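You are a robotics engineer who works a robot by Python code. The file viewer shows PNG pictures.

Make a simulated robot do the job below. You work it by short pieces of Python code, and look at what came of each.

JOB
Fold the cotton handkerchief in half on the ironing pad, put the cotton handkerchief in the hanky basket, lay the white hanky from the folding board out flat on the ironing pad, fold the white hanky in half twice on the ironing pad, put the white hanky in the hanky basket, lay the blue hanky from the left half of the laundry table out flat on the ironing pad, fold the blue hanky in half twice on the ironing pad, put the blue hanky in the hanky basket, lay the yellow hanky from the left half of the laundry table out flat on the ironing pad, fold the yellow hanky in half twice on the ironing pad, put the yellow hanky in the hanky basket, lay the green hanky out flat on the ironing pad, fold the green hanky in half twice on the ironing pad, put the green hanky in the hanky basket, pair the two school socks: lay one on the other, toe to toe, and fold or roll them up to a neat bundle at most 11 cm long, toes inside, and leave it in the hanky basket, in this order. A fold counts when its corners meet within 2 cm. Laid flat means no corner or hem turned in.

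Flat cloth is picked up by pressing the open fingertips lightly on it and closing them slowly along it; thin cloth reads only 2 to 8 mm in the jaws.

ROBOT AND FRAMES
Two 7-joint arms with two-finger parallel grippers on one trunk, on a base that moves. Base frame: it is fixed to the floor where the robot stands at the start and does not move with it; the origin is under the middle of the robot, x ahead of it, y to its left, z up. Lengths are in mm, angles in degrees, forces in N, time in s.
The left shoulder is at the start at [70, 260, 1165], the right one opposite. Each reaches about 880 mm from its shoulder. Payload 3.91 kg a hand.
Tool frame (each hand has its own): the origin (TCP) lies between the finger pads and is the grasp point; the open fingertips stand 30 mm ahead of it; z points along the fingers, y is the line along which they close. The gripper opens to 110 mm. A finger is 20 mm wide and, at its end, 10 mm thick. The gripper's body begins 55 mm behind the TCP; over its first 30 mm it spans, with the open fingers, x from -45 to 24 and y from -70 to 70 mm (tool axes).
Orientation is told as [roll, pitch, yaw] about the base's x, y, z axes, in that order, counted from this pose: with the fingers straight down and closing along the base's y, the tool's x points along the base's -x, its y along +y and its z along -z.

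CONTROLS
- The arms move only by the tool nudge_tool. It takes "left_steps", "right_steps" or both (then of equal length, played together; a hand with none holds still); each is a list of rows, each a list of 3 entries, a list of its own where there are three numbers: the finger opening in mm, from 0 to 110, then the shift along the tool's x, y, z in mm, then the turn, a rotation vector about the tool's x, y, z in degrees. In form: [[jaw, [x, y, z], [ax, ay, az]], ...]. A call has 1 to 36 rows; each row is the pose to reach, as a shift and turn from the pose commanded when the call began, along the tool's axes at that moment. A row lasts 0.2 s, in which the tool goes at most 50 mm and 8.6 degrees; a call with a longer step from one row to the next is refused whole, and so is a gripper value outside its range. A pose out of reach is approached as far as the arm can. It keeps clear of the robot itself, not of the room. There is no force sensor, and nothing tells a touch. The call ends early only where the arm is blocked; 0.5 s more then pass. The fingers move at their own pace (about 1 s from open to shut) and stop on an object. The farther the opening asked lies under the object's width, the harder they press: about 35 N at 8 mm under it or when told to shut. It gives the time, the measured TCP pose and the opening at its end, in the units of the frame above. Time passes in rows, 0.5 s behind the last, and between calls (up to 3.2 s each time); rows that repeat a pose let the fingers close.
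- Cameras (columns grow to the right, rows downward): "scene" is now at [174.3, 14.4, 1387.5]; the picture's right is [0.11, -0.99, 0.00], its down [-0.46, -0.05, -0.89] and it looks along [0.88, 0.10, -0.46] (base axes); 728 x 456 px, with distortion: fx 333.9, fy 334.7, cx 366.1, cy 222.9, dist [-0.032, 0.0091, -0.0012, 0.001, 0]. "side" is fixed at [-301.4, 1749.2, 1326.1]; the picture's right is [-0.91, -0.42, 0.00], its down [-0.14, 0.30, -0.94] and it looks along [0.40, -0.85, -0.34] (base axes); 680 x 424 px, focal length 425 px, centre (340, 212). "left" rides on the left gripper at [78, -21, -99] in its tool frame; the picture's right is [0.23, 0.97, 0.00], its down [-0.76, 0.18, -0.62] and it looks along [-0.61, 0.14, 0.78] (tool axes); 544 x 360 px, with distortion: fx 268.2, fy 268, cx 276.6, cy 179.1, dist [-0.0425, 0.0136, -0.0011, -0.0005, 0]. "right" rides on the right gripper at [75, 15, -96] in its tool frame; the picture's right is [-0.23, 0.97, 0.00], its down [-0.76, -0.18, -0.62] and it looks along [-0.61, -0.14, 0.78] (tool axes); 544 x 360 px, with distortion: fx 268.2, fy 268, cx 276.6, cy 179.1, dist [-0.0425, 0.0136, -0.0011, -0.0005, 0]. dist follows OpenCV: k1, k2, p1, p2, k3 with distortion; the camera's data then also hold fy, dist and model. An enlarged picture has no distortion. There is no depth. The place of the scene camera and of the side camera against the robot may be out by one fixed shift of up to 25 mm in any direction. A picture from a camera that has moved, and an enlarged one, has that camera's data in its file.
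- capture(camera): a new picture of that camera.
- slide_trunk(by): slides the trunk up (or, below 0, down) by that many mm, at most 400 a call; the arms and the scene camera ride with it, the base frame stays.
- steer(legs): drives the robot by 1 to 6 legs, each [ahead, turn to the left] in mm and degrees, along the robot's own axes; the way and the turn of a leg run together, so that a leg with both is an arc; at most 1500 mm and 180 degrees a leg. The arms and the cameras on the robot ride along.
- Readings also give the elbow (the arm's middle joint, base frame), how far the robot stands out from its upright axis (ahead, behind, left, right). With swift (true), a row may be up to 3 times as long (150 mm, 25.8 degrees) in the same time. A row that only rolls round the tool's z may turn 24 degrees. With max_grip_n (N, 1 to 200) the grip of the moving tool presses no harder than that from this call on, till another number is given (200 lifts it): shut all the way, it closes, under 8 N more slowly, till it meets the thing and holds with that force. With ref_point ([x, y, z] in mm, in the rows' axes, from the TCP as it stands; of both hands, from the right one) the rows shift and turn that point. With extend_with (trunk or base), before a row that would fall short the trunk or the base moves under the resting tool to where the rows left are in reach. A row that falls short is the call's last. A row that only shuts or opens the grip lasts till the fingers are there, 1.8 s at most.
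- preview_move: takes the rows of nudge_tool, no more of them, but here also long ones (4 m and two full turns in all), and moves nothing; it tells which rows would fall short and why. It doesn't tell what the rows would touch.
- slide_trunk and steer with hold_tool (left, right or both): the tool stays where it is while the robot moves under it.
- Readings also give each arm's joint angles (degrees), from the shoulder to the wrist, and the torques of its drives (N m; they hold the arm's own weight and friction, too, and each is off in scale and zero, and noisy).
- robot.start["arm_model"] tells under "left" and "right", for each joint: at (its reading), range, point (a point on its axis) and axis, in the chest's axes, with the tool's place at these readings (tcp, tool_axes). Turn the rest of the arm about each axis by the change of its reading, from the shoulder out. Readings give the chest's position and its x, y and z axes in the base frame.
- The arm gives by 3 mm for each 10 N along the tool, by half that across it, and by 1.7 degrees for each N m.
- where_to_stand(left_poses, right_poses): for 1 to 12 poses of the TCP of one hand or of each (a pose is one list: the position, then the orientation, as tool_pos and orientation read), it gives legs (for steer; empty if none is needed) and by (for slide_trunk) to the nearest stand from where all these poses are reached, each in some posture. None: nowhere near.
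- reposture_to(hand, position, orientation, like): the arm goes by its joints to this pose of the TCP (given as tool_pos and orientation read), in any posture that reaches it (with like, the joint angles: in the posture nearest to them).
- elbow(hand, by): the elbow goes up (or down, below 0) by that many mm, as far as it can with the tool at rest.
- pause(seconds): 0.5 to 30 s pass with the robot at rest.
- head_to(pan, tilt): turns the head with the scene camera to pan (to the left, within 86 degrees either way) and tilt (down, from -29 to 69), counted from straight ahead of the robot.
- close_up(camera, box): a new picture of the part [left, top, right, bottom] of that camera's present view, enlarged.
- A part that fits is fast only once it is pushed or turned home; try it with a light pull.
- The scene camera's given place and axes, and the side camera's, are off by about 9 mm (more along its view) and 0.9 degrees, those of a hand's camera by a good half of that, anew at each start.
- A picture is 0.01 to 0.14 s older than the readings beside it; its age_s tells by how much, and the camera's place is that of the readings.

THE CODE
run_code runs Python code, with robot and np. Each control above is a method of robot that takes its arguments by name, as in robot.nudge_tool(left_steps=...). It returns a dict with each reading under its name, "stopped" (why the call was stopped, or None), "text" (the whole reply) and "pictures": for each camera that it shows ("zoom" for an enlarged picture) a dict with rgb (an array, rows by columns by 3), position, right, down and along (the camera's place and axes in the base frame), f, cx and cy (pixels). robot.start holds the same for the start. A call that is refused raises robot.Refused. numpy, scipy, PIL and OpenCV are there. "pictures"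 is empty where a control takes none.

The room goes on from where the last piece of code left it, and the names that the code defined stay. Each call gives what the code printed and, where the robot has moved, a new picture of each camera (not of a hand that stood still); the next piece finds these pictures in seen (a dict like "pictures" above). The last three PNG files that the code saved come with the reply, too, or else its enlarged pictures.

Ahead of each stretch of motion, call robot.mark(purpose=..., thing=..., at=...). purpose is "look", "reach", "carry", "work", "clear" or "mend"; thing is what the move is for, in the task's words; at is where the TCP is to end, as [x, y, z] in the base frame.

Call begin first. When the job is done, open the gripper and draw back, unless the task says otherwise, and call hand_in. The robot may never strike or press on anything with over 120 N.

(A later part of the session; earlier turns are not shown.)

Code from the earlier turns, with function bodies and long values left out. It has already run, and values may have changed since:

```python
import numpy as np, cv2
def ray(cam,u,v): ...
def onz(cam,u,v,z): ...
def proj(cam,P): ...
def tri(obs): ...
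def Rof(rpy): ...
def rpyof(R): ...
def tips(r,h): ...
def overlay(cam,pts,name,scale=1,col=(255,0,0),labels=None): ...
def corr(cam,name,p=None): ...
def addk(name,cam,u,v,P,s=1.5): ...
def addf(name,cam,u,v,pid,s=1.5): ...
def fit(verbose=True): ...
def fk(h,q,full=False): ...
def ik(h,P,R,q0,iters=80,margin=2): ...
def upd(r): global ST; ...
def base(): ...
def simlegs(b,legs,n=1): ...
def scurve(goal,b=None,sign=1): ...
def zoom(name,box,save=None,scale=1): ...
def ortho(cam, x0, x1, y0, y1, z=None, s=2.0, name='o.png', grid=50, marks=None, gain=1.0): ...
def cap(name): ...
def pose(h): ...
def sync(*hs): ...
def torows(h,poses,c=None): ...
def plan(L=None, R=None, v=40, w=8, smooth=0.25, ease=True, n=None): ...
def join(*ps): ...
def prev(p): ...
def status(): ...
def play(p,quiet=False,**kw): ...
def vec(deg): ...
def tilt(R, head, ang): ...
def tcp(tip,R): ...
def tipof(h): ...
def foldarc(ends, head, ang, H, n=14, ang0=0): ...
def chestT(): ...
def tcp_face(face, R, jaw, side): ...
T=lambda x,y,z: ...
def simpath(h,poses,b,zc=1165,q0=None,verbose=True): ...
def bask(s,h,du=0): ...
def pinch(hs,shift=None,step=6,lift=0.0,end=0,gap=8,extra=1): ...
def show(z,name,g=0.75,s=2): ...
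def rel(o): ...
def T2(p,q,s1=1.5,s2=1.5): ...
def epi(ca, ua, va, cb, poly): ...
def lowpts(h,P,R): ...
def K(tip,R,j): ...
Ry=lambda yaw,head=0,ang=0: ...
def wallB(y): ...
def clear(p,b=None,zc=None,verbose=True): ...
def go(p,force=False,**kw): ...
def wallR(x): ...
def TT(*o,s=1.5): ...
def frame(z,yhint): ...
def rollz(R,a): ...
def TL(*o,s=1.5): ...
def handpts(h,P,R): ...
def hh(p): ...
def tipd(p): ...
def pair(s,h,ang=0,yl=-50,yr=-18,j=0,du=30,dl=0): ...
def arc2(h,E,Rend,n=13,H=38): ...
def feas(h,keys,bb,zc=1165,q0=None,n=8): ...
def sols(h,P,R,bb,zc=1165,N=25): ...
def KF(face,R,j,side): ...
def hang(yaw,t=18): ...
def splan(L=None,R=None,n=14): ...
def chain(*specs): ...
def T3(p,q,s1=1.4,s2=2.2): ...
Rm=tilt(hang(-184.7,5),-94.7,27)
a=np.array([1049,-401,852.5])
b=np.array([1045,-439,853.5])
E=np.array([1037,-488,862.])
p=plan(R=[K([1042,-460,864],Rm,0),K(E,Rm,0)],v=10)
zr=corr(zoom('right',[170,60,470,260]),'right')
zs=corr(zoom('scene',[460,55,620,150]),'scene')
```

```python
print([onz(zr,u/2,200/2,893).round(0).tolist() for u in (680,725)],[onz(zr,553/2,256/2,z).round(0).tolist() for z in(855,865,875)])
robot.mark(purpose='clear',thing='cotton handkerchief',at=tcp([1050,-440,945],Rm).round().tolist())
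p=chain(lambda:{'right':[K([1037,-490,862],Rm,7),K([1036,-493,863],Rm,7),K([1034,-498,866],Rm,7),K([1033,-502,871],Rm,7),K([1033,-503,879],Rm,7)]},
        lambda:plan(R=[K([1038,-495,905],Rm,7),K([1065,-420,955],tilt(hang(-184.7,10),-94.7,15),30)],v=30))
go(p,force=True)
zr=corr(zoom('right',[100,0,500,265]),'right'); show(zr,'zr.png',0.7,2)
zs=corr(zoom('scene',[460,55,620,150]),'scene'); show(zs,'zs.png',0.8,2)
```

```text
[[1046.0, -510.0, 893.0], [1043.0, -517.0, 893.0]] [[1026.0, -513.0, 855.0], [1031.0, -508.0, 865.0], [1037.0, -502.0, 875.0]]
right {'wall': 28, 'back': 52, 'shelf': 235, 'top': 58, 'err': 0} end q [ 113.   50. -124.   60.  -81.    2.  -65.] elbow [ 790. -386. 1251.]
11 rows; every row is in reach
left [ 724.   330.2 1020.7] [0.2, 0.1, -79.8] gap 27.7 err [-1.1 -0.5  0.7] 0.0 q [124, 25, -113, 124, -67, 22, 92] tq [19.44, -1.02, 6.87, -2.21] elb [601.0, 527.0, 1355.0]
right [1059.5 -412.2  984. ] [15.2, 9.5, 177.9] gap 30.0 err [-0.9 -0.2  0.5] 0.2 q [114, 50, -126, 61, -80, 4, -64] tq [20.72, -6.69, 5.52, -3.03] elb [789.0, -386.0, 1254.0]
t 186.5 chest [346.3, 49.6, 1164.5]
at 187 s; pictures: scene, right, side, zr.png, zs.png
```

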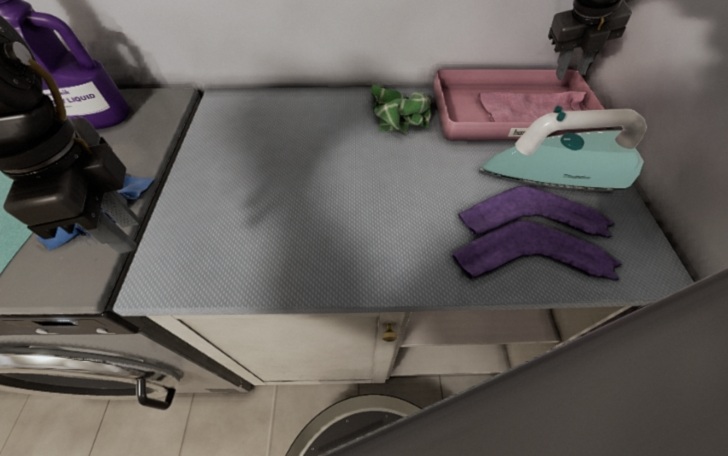

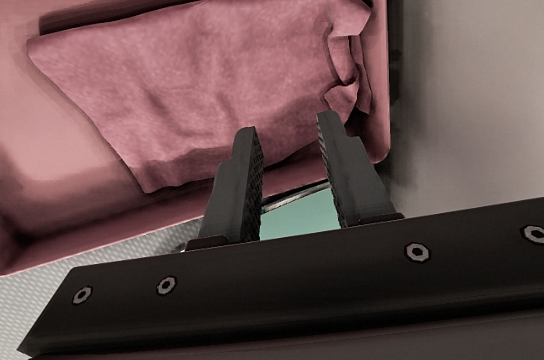

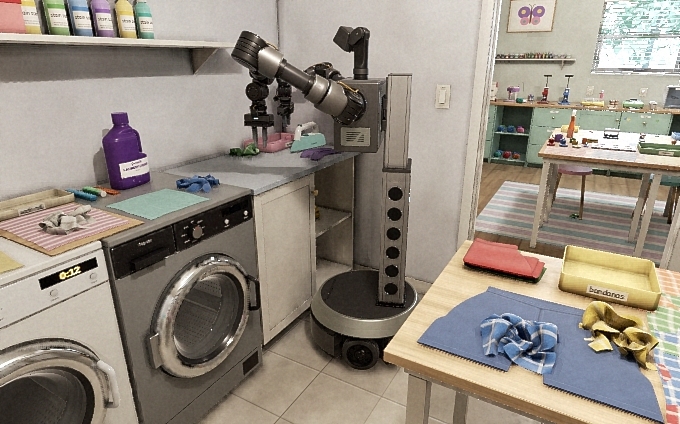

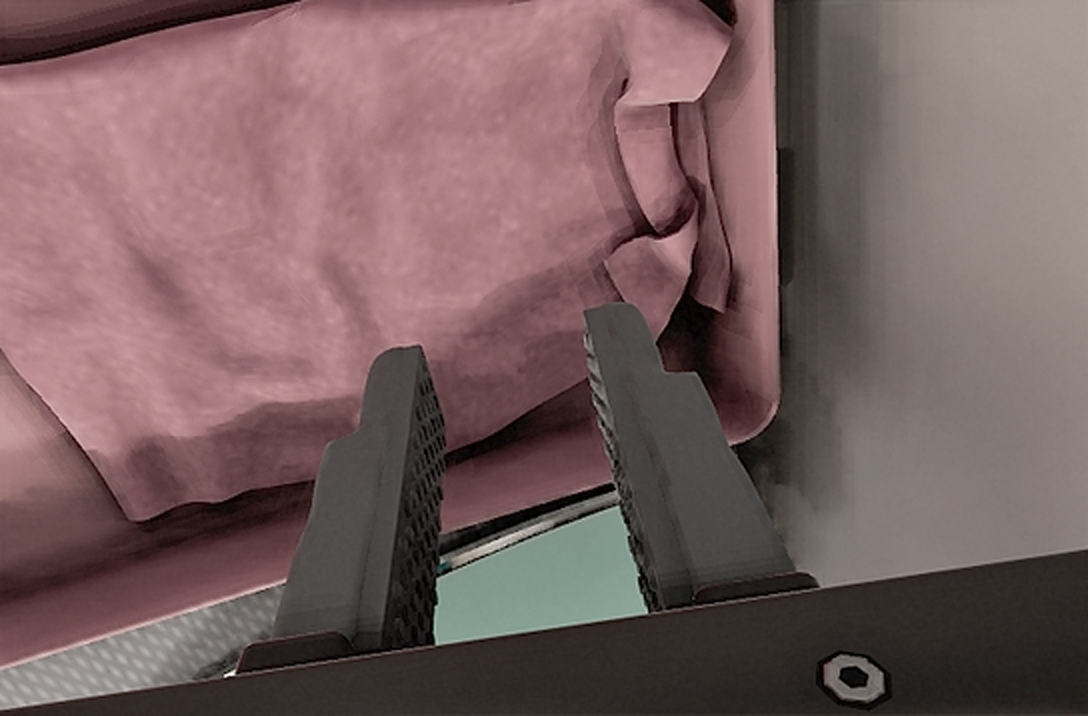

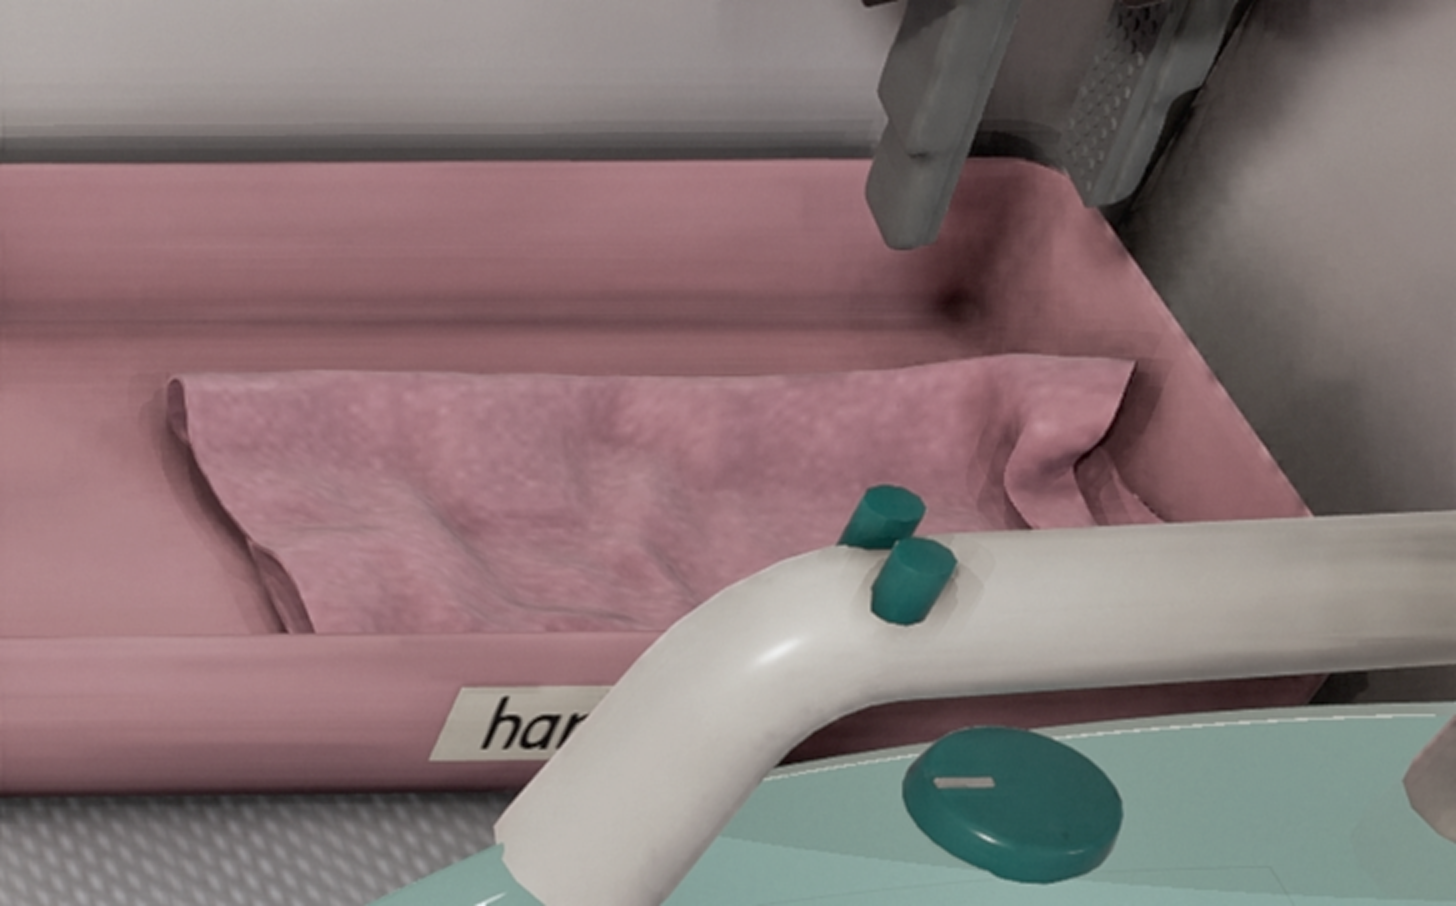

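```python
z1=corr(zoom('right',[290,0,410,140]),'right'); show(z1,'z1.png',0.7,2)
z2=corr(zoom('right',[10,10,230,210]),'right'); show(z2,'z2.png',0.7,2)
rc=cap('right')
ortho(rc,990,1210,-530,-220,z=847,s=3,name='o.png',gain=1.3)
print(z1['rgb'].shape,z2['rgb'].shape)
print(tri([(rc,27,40),(zs,176/2,380/2)]))
```

```text
(358, 544, 3) (358, 544, 3)
(array([1158.6, -286.3,  855.6]), [1.9, 1.9])
at 187 s; pictures: z1.png, z2.png, o.png
```

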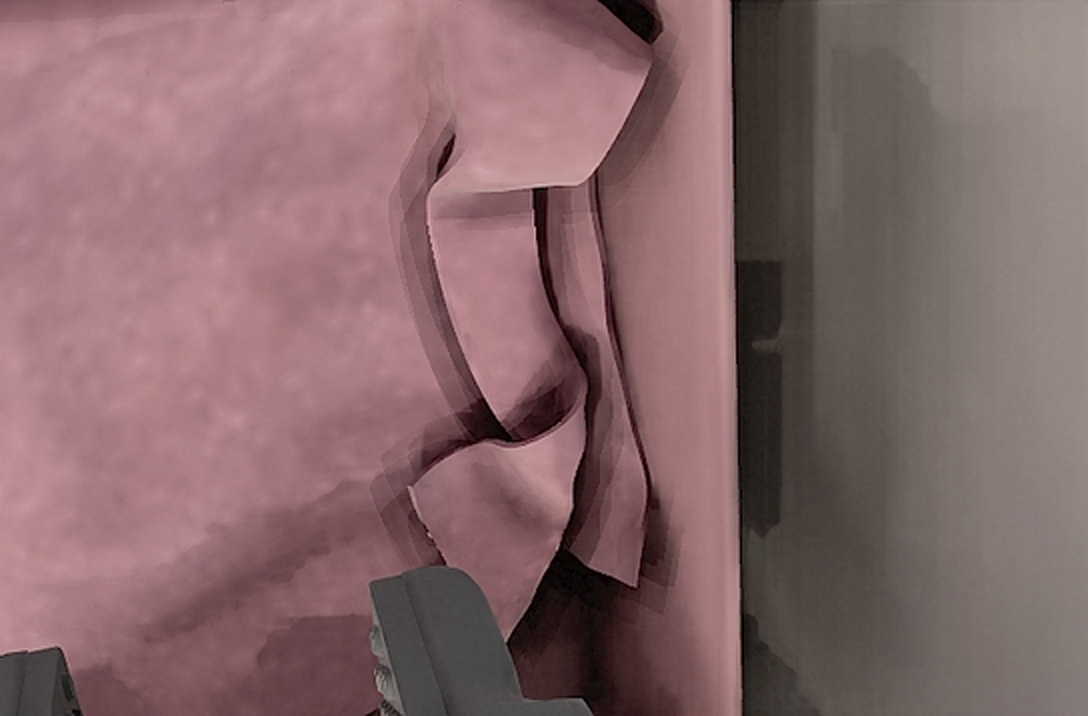

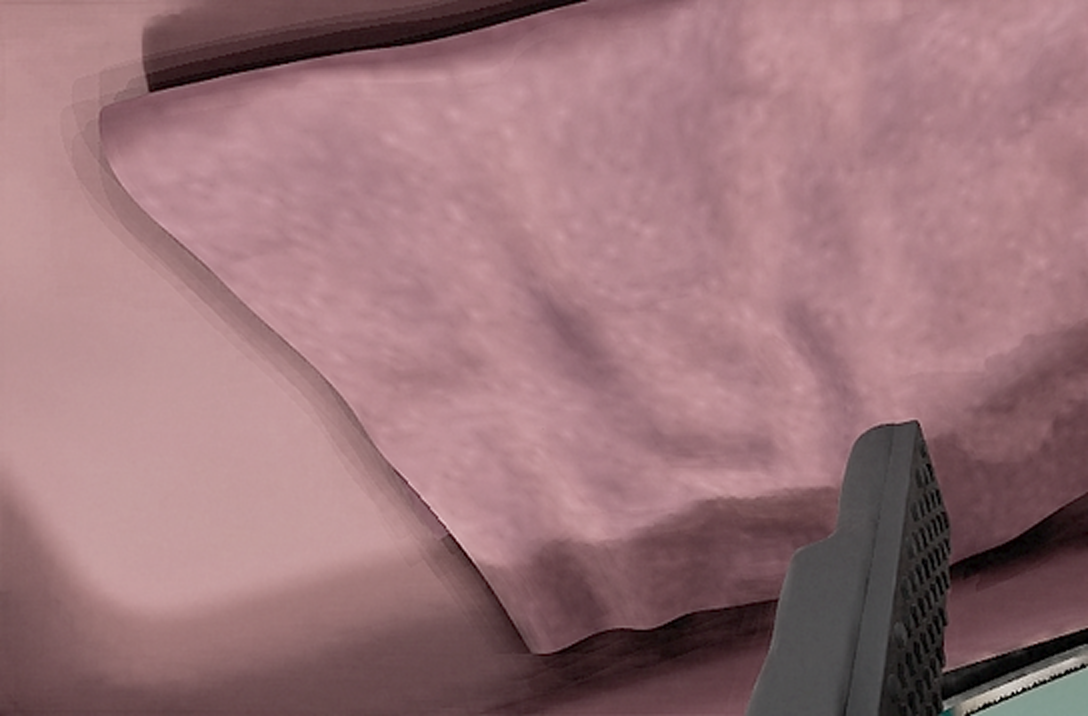

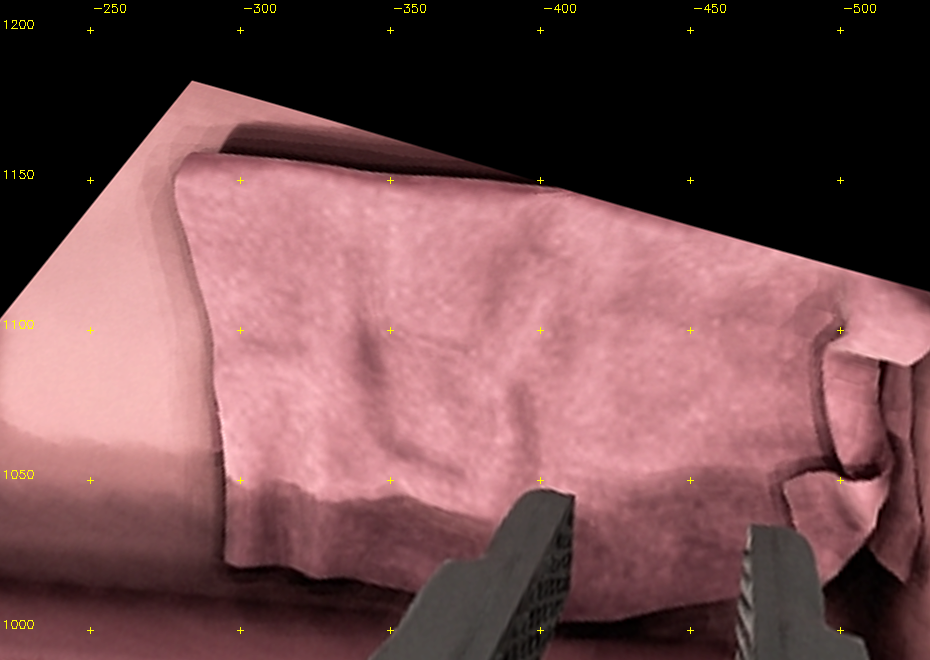

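```python
for t in (15,20,24):
    Rc=hang(-184.7,t);zc=846.0+10*np.sin(np.radians(t))-0.6
    a=np.array([1159,-301,zc]);b=np.array([1170,-243,zc])
    p=chain(lambda:plan(R=[K(a+[-12,-12,45],Rc,0),K(a,Rc,0)],v=30),lambda:plan(R=[K(b,Rc,0)],v=9))
    print(t,zc);clear(p);prev(p)
```

```text
15 847.9881904510252
right {'wall': 89, 'back': -26, 'shelf': 221, 'top': 74, 'err': 0} end q [  93.   29. -121.   33.  -61.   19.  -58.] elbow [ 855. -248. 1167.]
16 rows; every row is in reach
20 848.8202014332567
right {'wall': 86, 'back': -12, 'shelf': 229, 'top': 69, 'err': 0} end q [  94.   36. -117.   48.  -57.    7.  -53.] elbow [ 845. -291. 1176.]
16 rows; every row is in reach
24 849.467366430758
right {'wall': 83, 'back': -2, 'shelf': 233, 'top': 65, 'err': 0} end q [  95.   39. -116.   56.  -54.    0.  -49.] elbow [ 837. -314. 1178.]
16 rows; every row is in reach
at 187 s; pictures: scene, side
```

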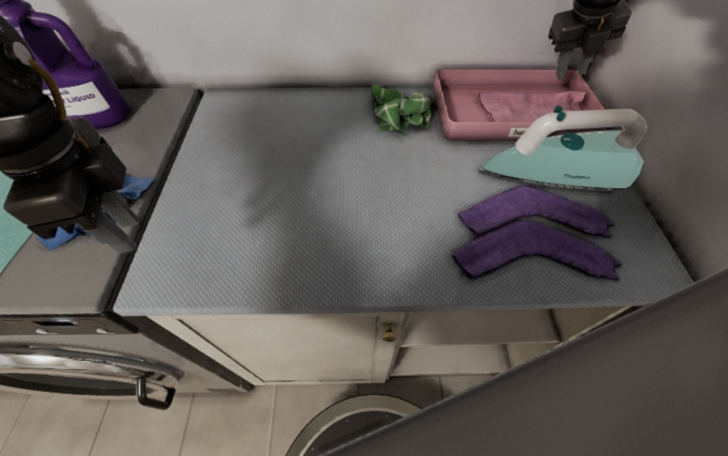

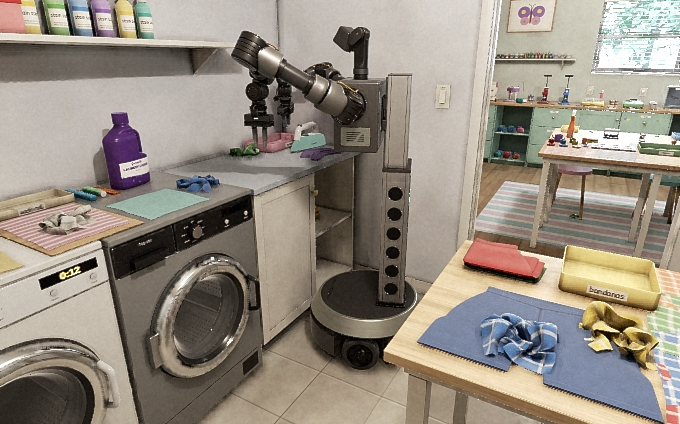

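```python
t=32;Rc=hang(-184.7,t);zc=846.0+10*np.sin(np.radians(t))-0.8
a=np.array([1158,-301,zc]);b=np.array([1168,-243,zc])
robot.mark(purpose='mend',thing='cotton handkerchief',at=tcp(b,Rc).round().tolist())
p=chain(lambda:plan(R=[K(a+[-18,-14,45],Rc,0),K(a,Rc,0)],v=32),lambda:plan(R=[K(b,Rc,0)],v=9))
go(p)
zs=corr(zoom('scene',[460,55,620,150]),'scene'); show(zs,'zs.png',0.8,2)
```

```text
right {'wall': 59, 'back': 22, 'shelf': 235, 'top': 55, 'err': 0} end q [  95.   45. -116.   69.  -48.  -11.  -45.] elbow [ 823. -347. 1178.]
15 rows; every row is in reach
left [ 723.9  330.2 1020.7] [0.2, 0.1, -79.8] gap 27.7 err [-1.2 -0.5  0.7] 0.0 q [124, 25, -113, 124, -67, 22, 92] tq [19.37, -0.58, 6.85, -2.27] elb [601.0, 527.0, 1356.0]
right [1150.8 -241.9  876.7] [0.1, 32.1, 175.6] gap 0.0 err [-1.4 -0.2  0.8] 0.3 q [95, 45, -116, 69, -48, -12, -46] tq [22.24, -2.31, 6.39, -2.53] elb [822.0, -350.0, 1178.0]
t 190.0 chest [346.3, 49.6, 1165.0]
at 190 s; pictures: scene, right, side, zs.png
```

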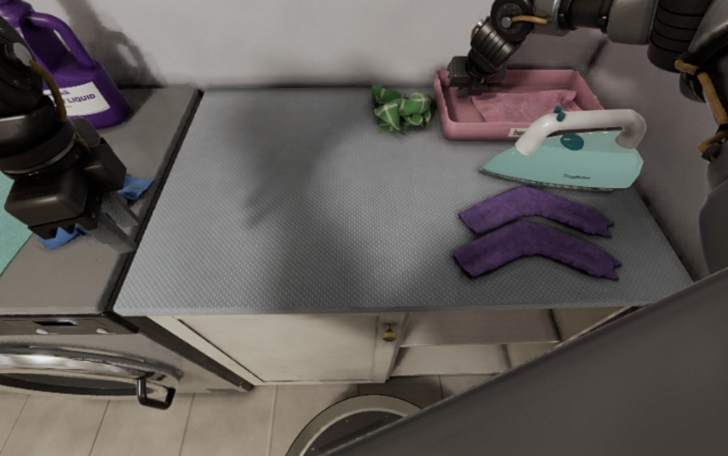

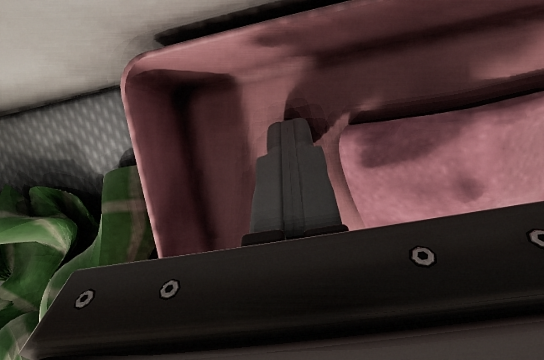

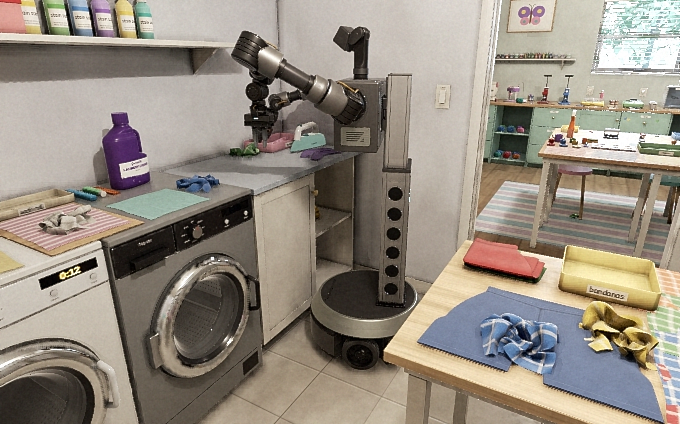

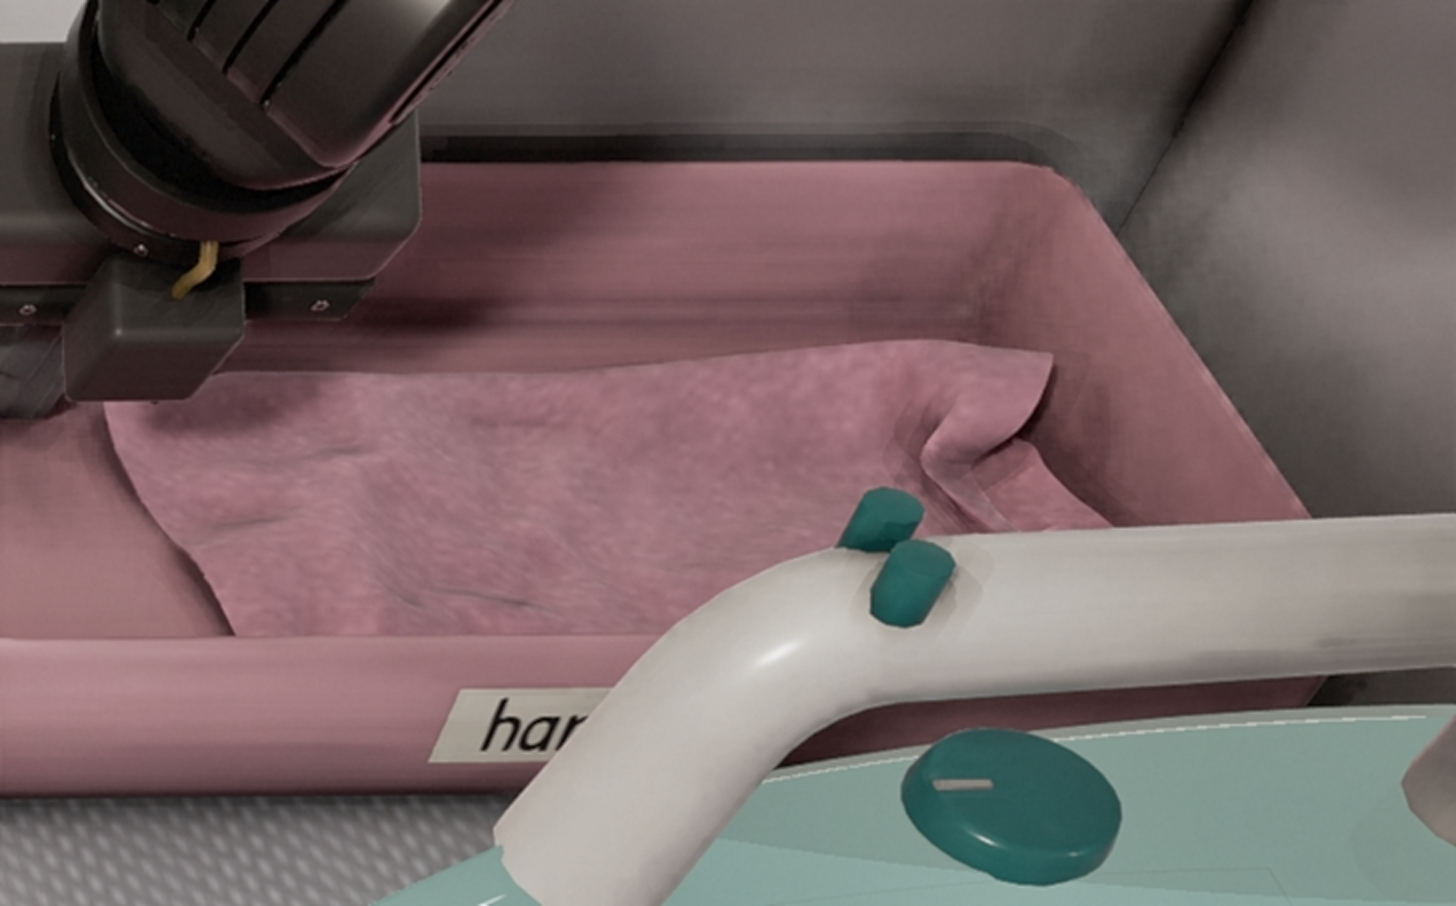

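```python
Rh=tilt(hang(-184.7,10),-94.7,15)
T=np.array([1066,-430,915.])
robot.mark(purpose='mend',thing='cotton handkerchief',at=tcp(T,Rh).round().tolist())
p=plan(R=[K([1150,-270,900],hang(-184.7,27),0),K(T,Rh,0)],v=40)
go(p)
z1=corr(zoom('right',[230,0,430,170]),'right'); show(z1,'z1.png',0.7,2)
rc=cap('right')
ortho(rc,990,1210,-530,-220,z=847,s=3,name='o.png',gain=1.3)
zs=corr(zoom('scene',[460,55,620,150]),'scene'); show(zs,'zs.png',0.8,2)
```

```text
right {'wall': 78, 'back': 23, 'shelf': 222, 'top': 76, 'err': 0} end q [ 109.   51. -126.   60.  -76.    3.  -64.] elbow [ 792. -391. 1232.]
7 rows; every row is in reach
left [ 723.9  330.1 1020.7] [0.2, 0.1, -79.8] gap 27.7 err [-1.2 -0.6  0.7] 0.0 q [124, 25, -113, 124, -67, 22, 92] tq [20.19, -1.21, 6.8, -2.04] elb [601.0, 527.0, 1356.0]
right [1060.  -422.8  943.8] [15.0, 9.8, 178.1] gap 0.0 err [-1.4 -0.8  0.3] 0.3 q [110, 52, -126, 61, -75, 2, -64] tq [19.68, -6.99, 5.16, -3.28] elb [790.0, -393.0, 1233.0]
t 192.0 chest [346.3, 49.5, 1165.3]
at 192 s; pictures: scene, right, side, z1.png, o.png, zs.png
```

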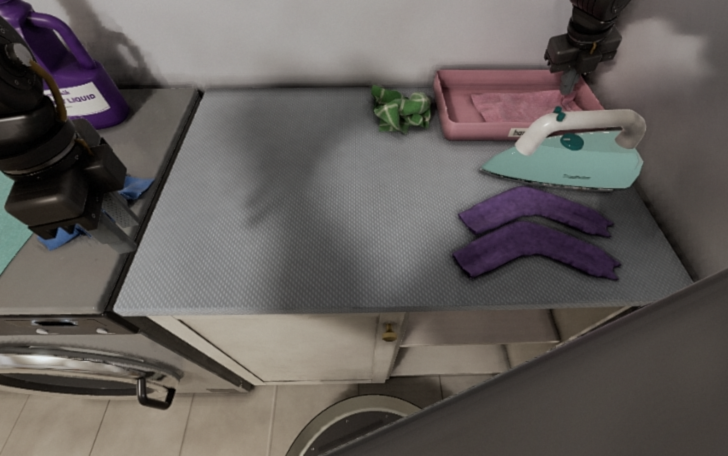

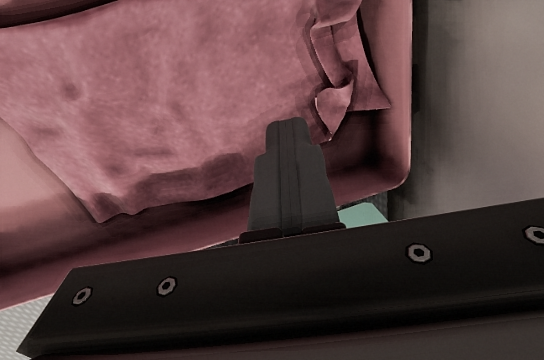

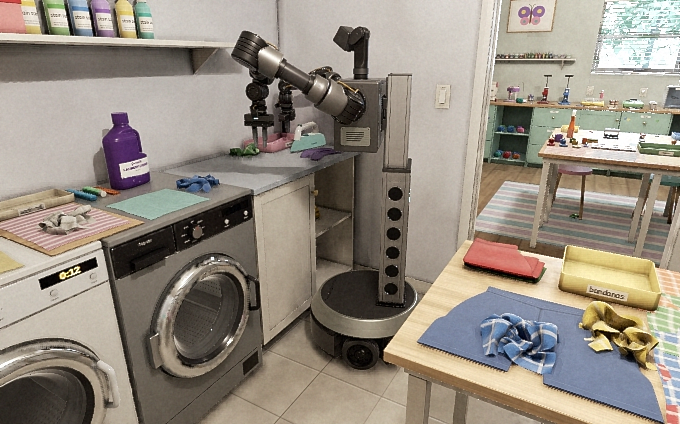

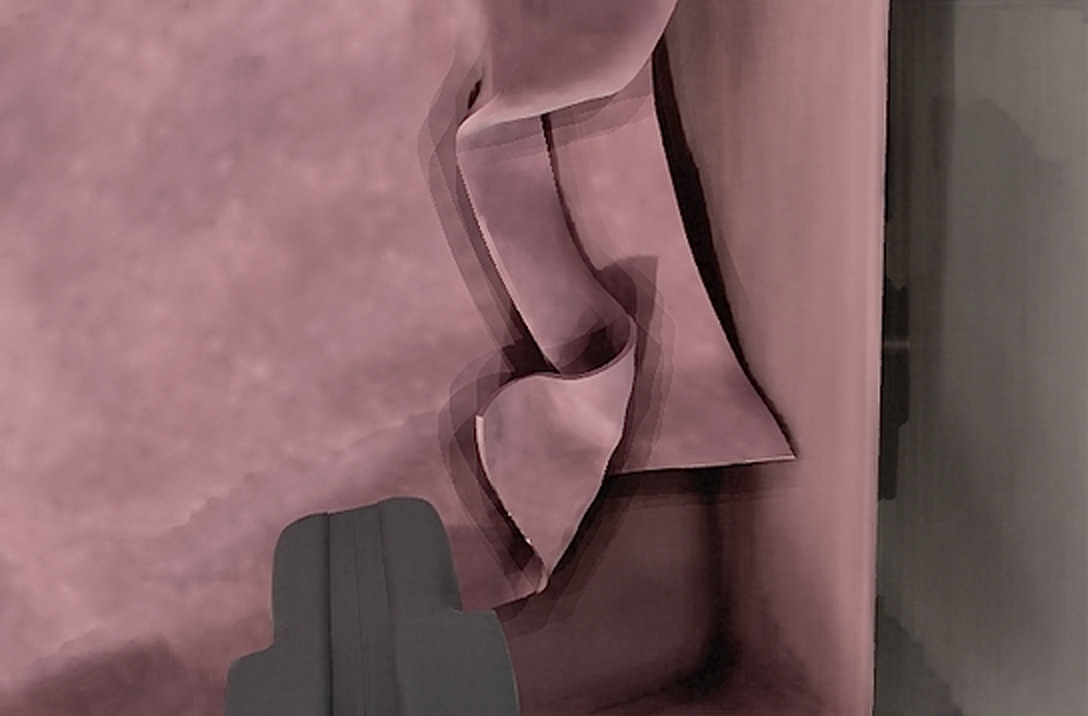

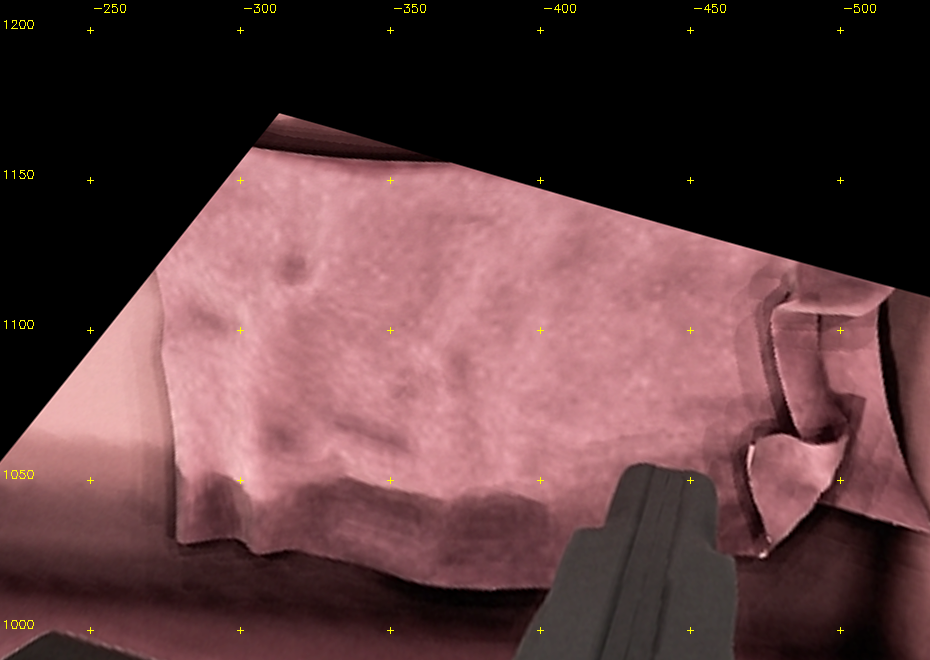

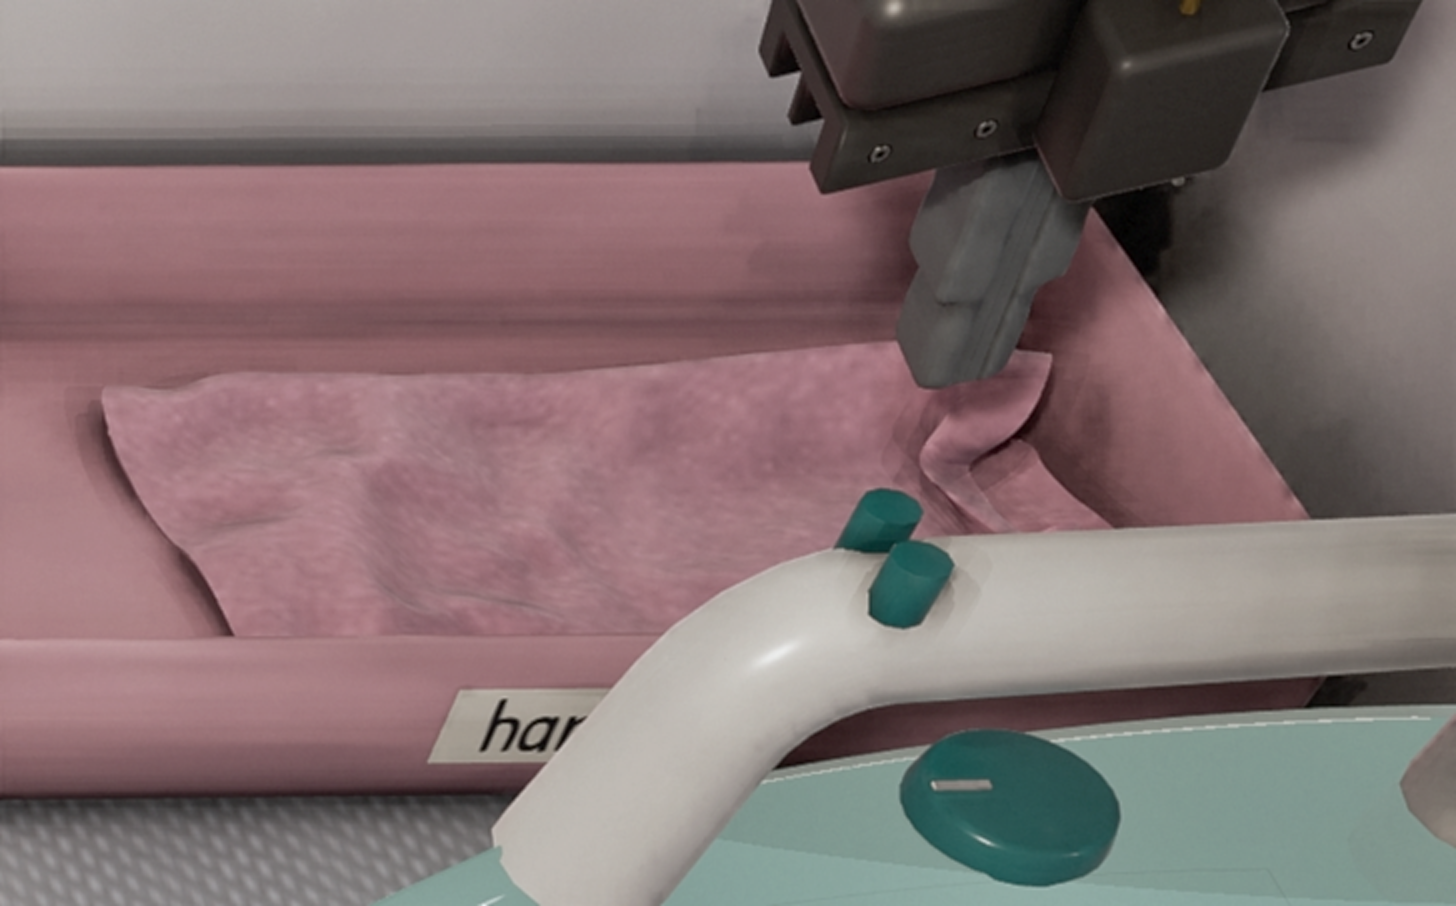

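```python
def low(R,jaw=0):
    # depth of the lowest fingertip edge below the tip centre
    return abs(R[2,0])*10+abs(R[2,1])*(10+jaw/2)
Ra=tilt(hang(-184.7,3),-94.7,8);Rb=tilt(hang(-184.7,2),-94.7,14);Rd=tilt(hang(-184.7,1),-94.7,20)
zf=846.3
keys=[K([1060,-452,zf+1.5+low(Ra)],Ra,0),K([1056,-470,zf+1.8+low(Ra)],Ra,0),K([1050,-484,zf+3+low(Rb)],Rb,0),K([1046,-497,zf+2.5+low(Rd)],Rd,0)]
st=K([1046,-497,zf-2.2+low(Rd)],Rd,0)
p=chain(lambda:plan(R=[K([1061,-446,875],Ra,0),keys[0]],v=22),lambda:plan(R=keys[1:],v=7,w=3),lambda:{'right':[st,st]})
clear(p);prev(p)
```

```text
right {'wall': 23, 'back': 36, 'shelf': 275, 'top': 59, 'err': 0} end q [  97.   45. -134.   38.  -73.   14.  -75.] elbow [ 820. -354. 1177.]
15 rows; every row is in reach
at 192 s; pictures: scene, side
```

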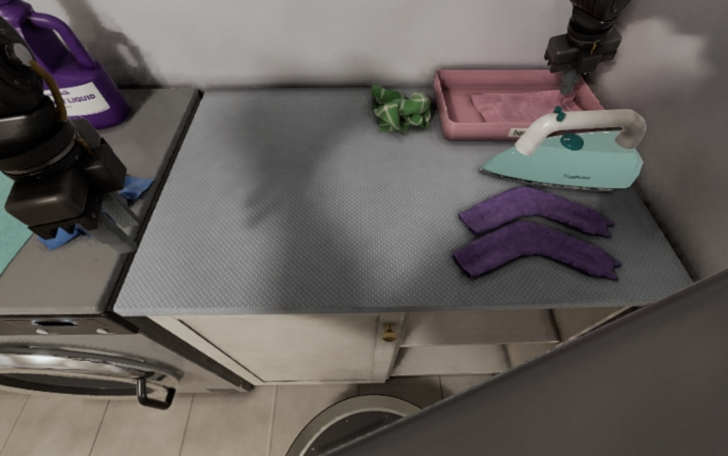

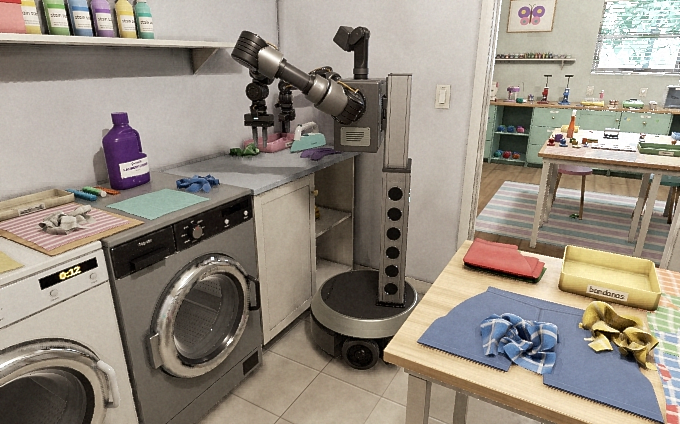

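```python
robot.mark(purpose='mend',thing='cotton handkerchief',at=keys[-1][0].round().tolist())
p=chain(lambda:plan(R=[K([1061,-446,875],Ra,0),keys[0]],v=22),lambda:plan(R=keys[1:],v=7,w=3))
play(p)
z1=corr(zoom('right',[190,30,410,200]),'right'); show(z1,'z1.png',0.6,2)
```

```text
left [ 724.2  330.2 1020.6] [0.2, 0.1, -79.8] gap 27.7 err [-0.9 -0.5  0.6] 0.0 q [124, 25, -113, 124, -67, 22, 92] tq [20.15, -0.89, 6.63, -2.3] elb [601.0, 527.0, 1356.0]
right [1045.  -486.9  880.8] [20.0, 1.0, 175.8] gap 0.0 err [-1.3 -0.2  0.2] 0.2 q [98, 46, -133, 39, -73, 12, -75] tq [21.45, -2.45, 2.6, -4.15] elb [818.0, -358.0, 1181.0]
t 194.9 chest [346.5, 49.7, 1165.3]
at 195 s; pictures: scene, right, side, z1.png
```

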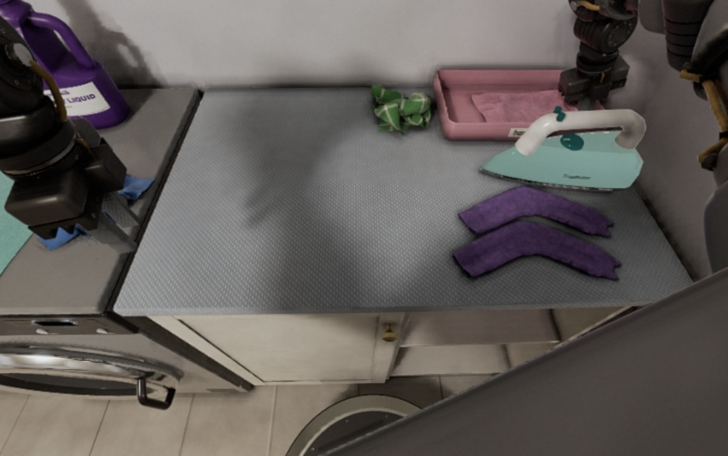

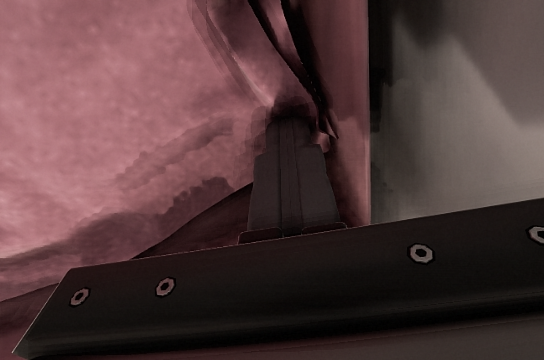

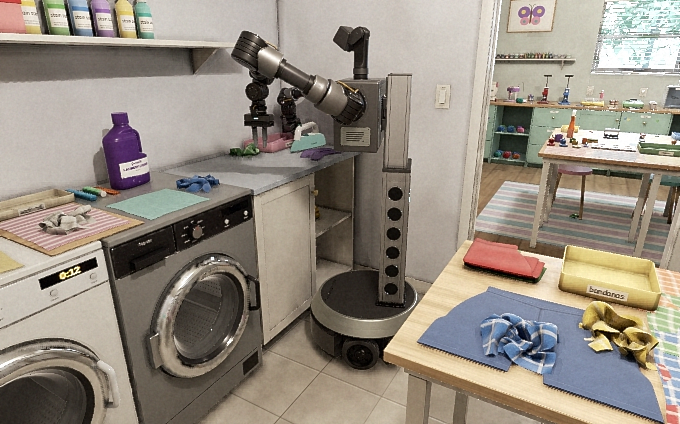

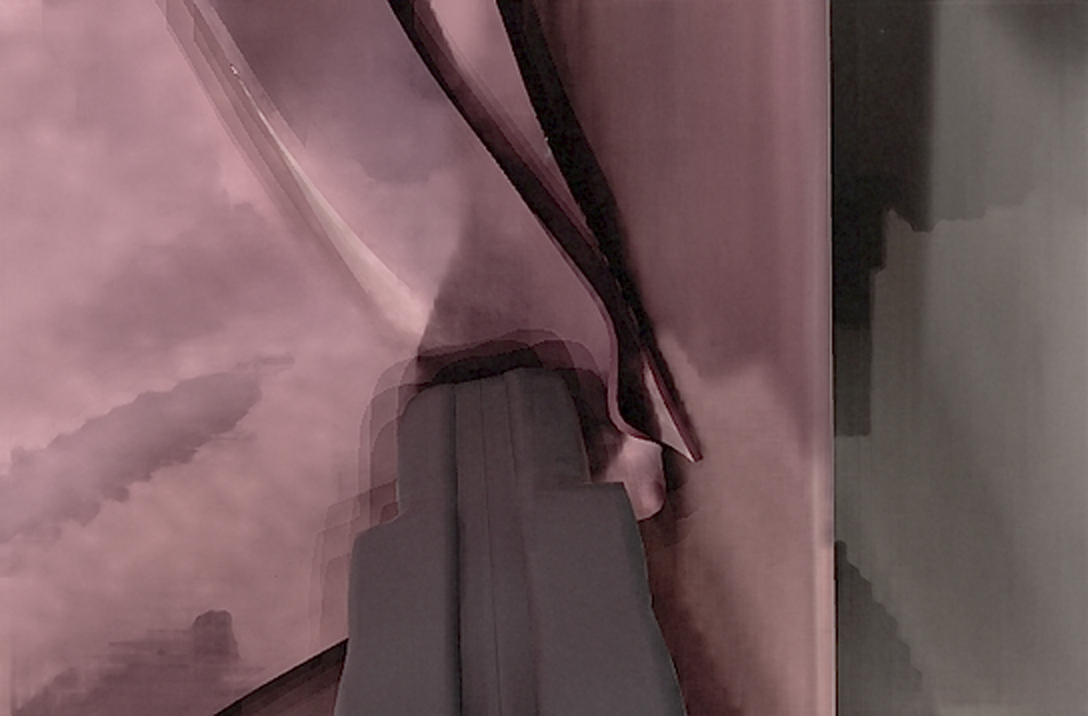

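```python
robot.mark(purpose='mend',thing='cotton handkerchief',at=st[0].round().tolist())
play({'right':[st,st,st]})
T=np.array([1060,-400,965.]);Rh=tilt(hang(-184.7,10),-94.7,12)
robot.mark(purpose='clear',thing='cotton handkerchief',at=tcp(T,Rh).round().tolist())
p=chain(lambda:plan(R=[K([1046,-496,872],Rd,0)],v=12,ease=False),lambda:plan(R=[K([1050,-480,905],Rd,0),K(T,Rh,0)],v=35))
go(p,force=True)
z1=corr(zoom('right',[290,20,420,150]),'right'); show(z1,'z1.png',0.7,2)
rc=cap('right')
ortho(rc,990,1210,-530,-220,z=847,s=3,name='o.png',gain=1.3)
zs=corr(zoom('scene',[460,55,620,150]),'scene'); show(zs,'zs.png',0.8,2)
```

```text
left [ 723.6  330.4 1020.8] [0.2, 0.1, -79.8] gap 27.7 err [-1.5 -0.3  0.8] 0.0 q [124, 25, -113, 124, -67, 22, 92] tq [19.23, -0.52, 6.72, -2.8] elb [601.0, 527.0, 1356.0]
right [1044.9 -487.1  877.5] [20.0, 1.1, 175.7] gap 0.0 err [-1.4 -0.4  1.6] 0.2 q [97, 46, -133, 39, -73, 12, -75] tq [20.17, -2.84, 2.51, -3.69] elb [818.0, -356.9, 1178.0]
t 195.7 chest [345.8, 49.9, 1165.4]
right {'wall': 24, 'back': 41, 'shelf': 222, 'top': 67, 'err': 0} end q [ 115.   51. -123.   64.  -82.    5.  -62.] elbow [ 785. -390. 1259.]
9 rows; every row is in reach
left [ 724.1  330.1 1020.7] [0.2, 0.1, -79.8] gap 27.7 err [-1.  -0.6  0.7] 0.0 q [124, 25, -113, 124, -67, 22, 92] tq [19.61, -0.84, 6.99, -1.73] elb [601.0, 527.0, 1355.0]
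right [1054.  -393.5  993.9] [12.2, 9.6, 177.6] gap 0.0 err [-1.3 -0.   0. ] 0.3 q [118, 50, -129, 65, -79, 8, -60] tq [19.71, -8.83, 5.72, -3.45] elb [783.0, -388.0, 1268.0]
t 198.0 chest [346.5, 49.6, 1164.7]
at 198 s; pictures: scene, right, side, z1.png, o.png, zs.png
```

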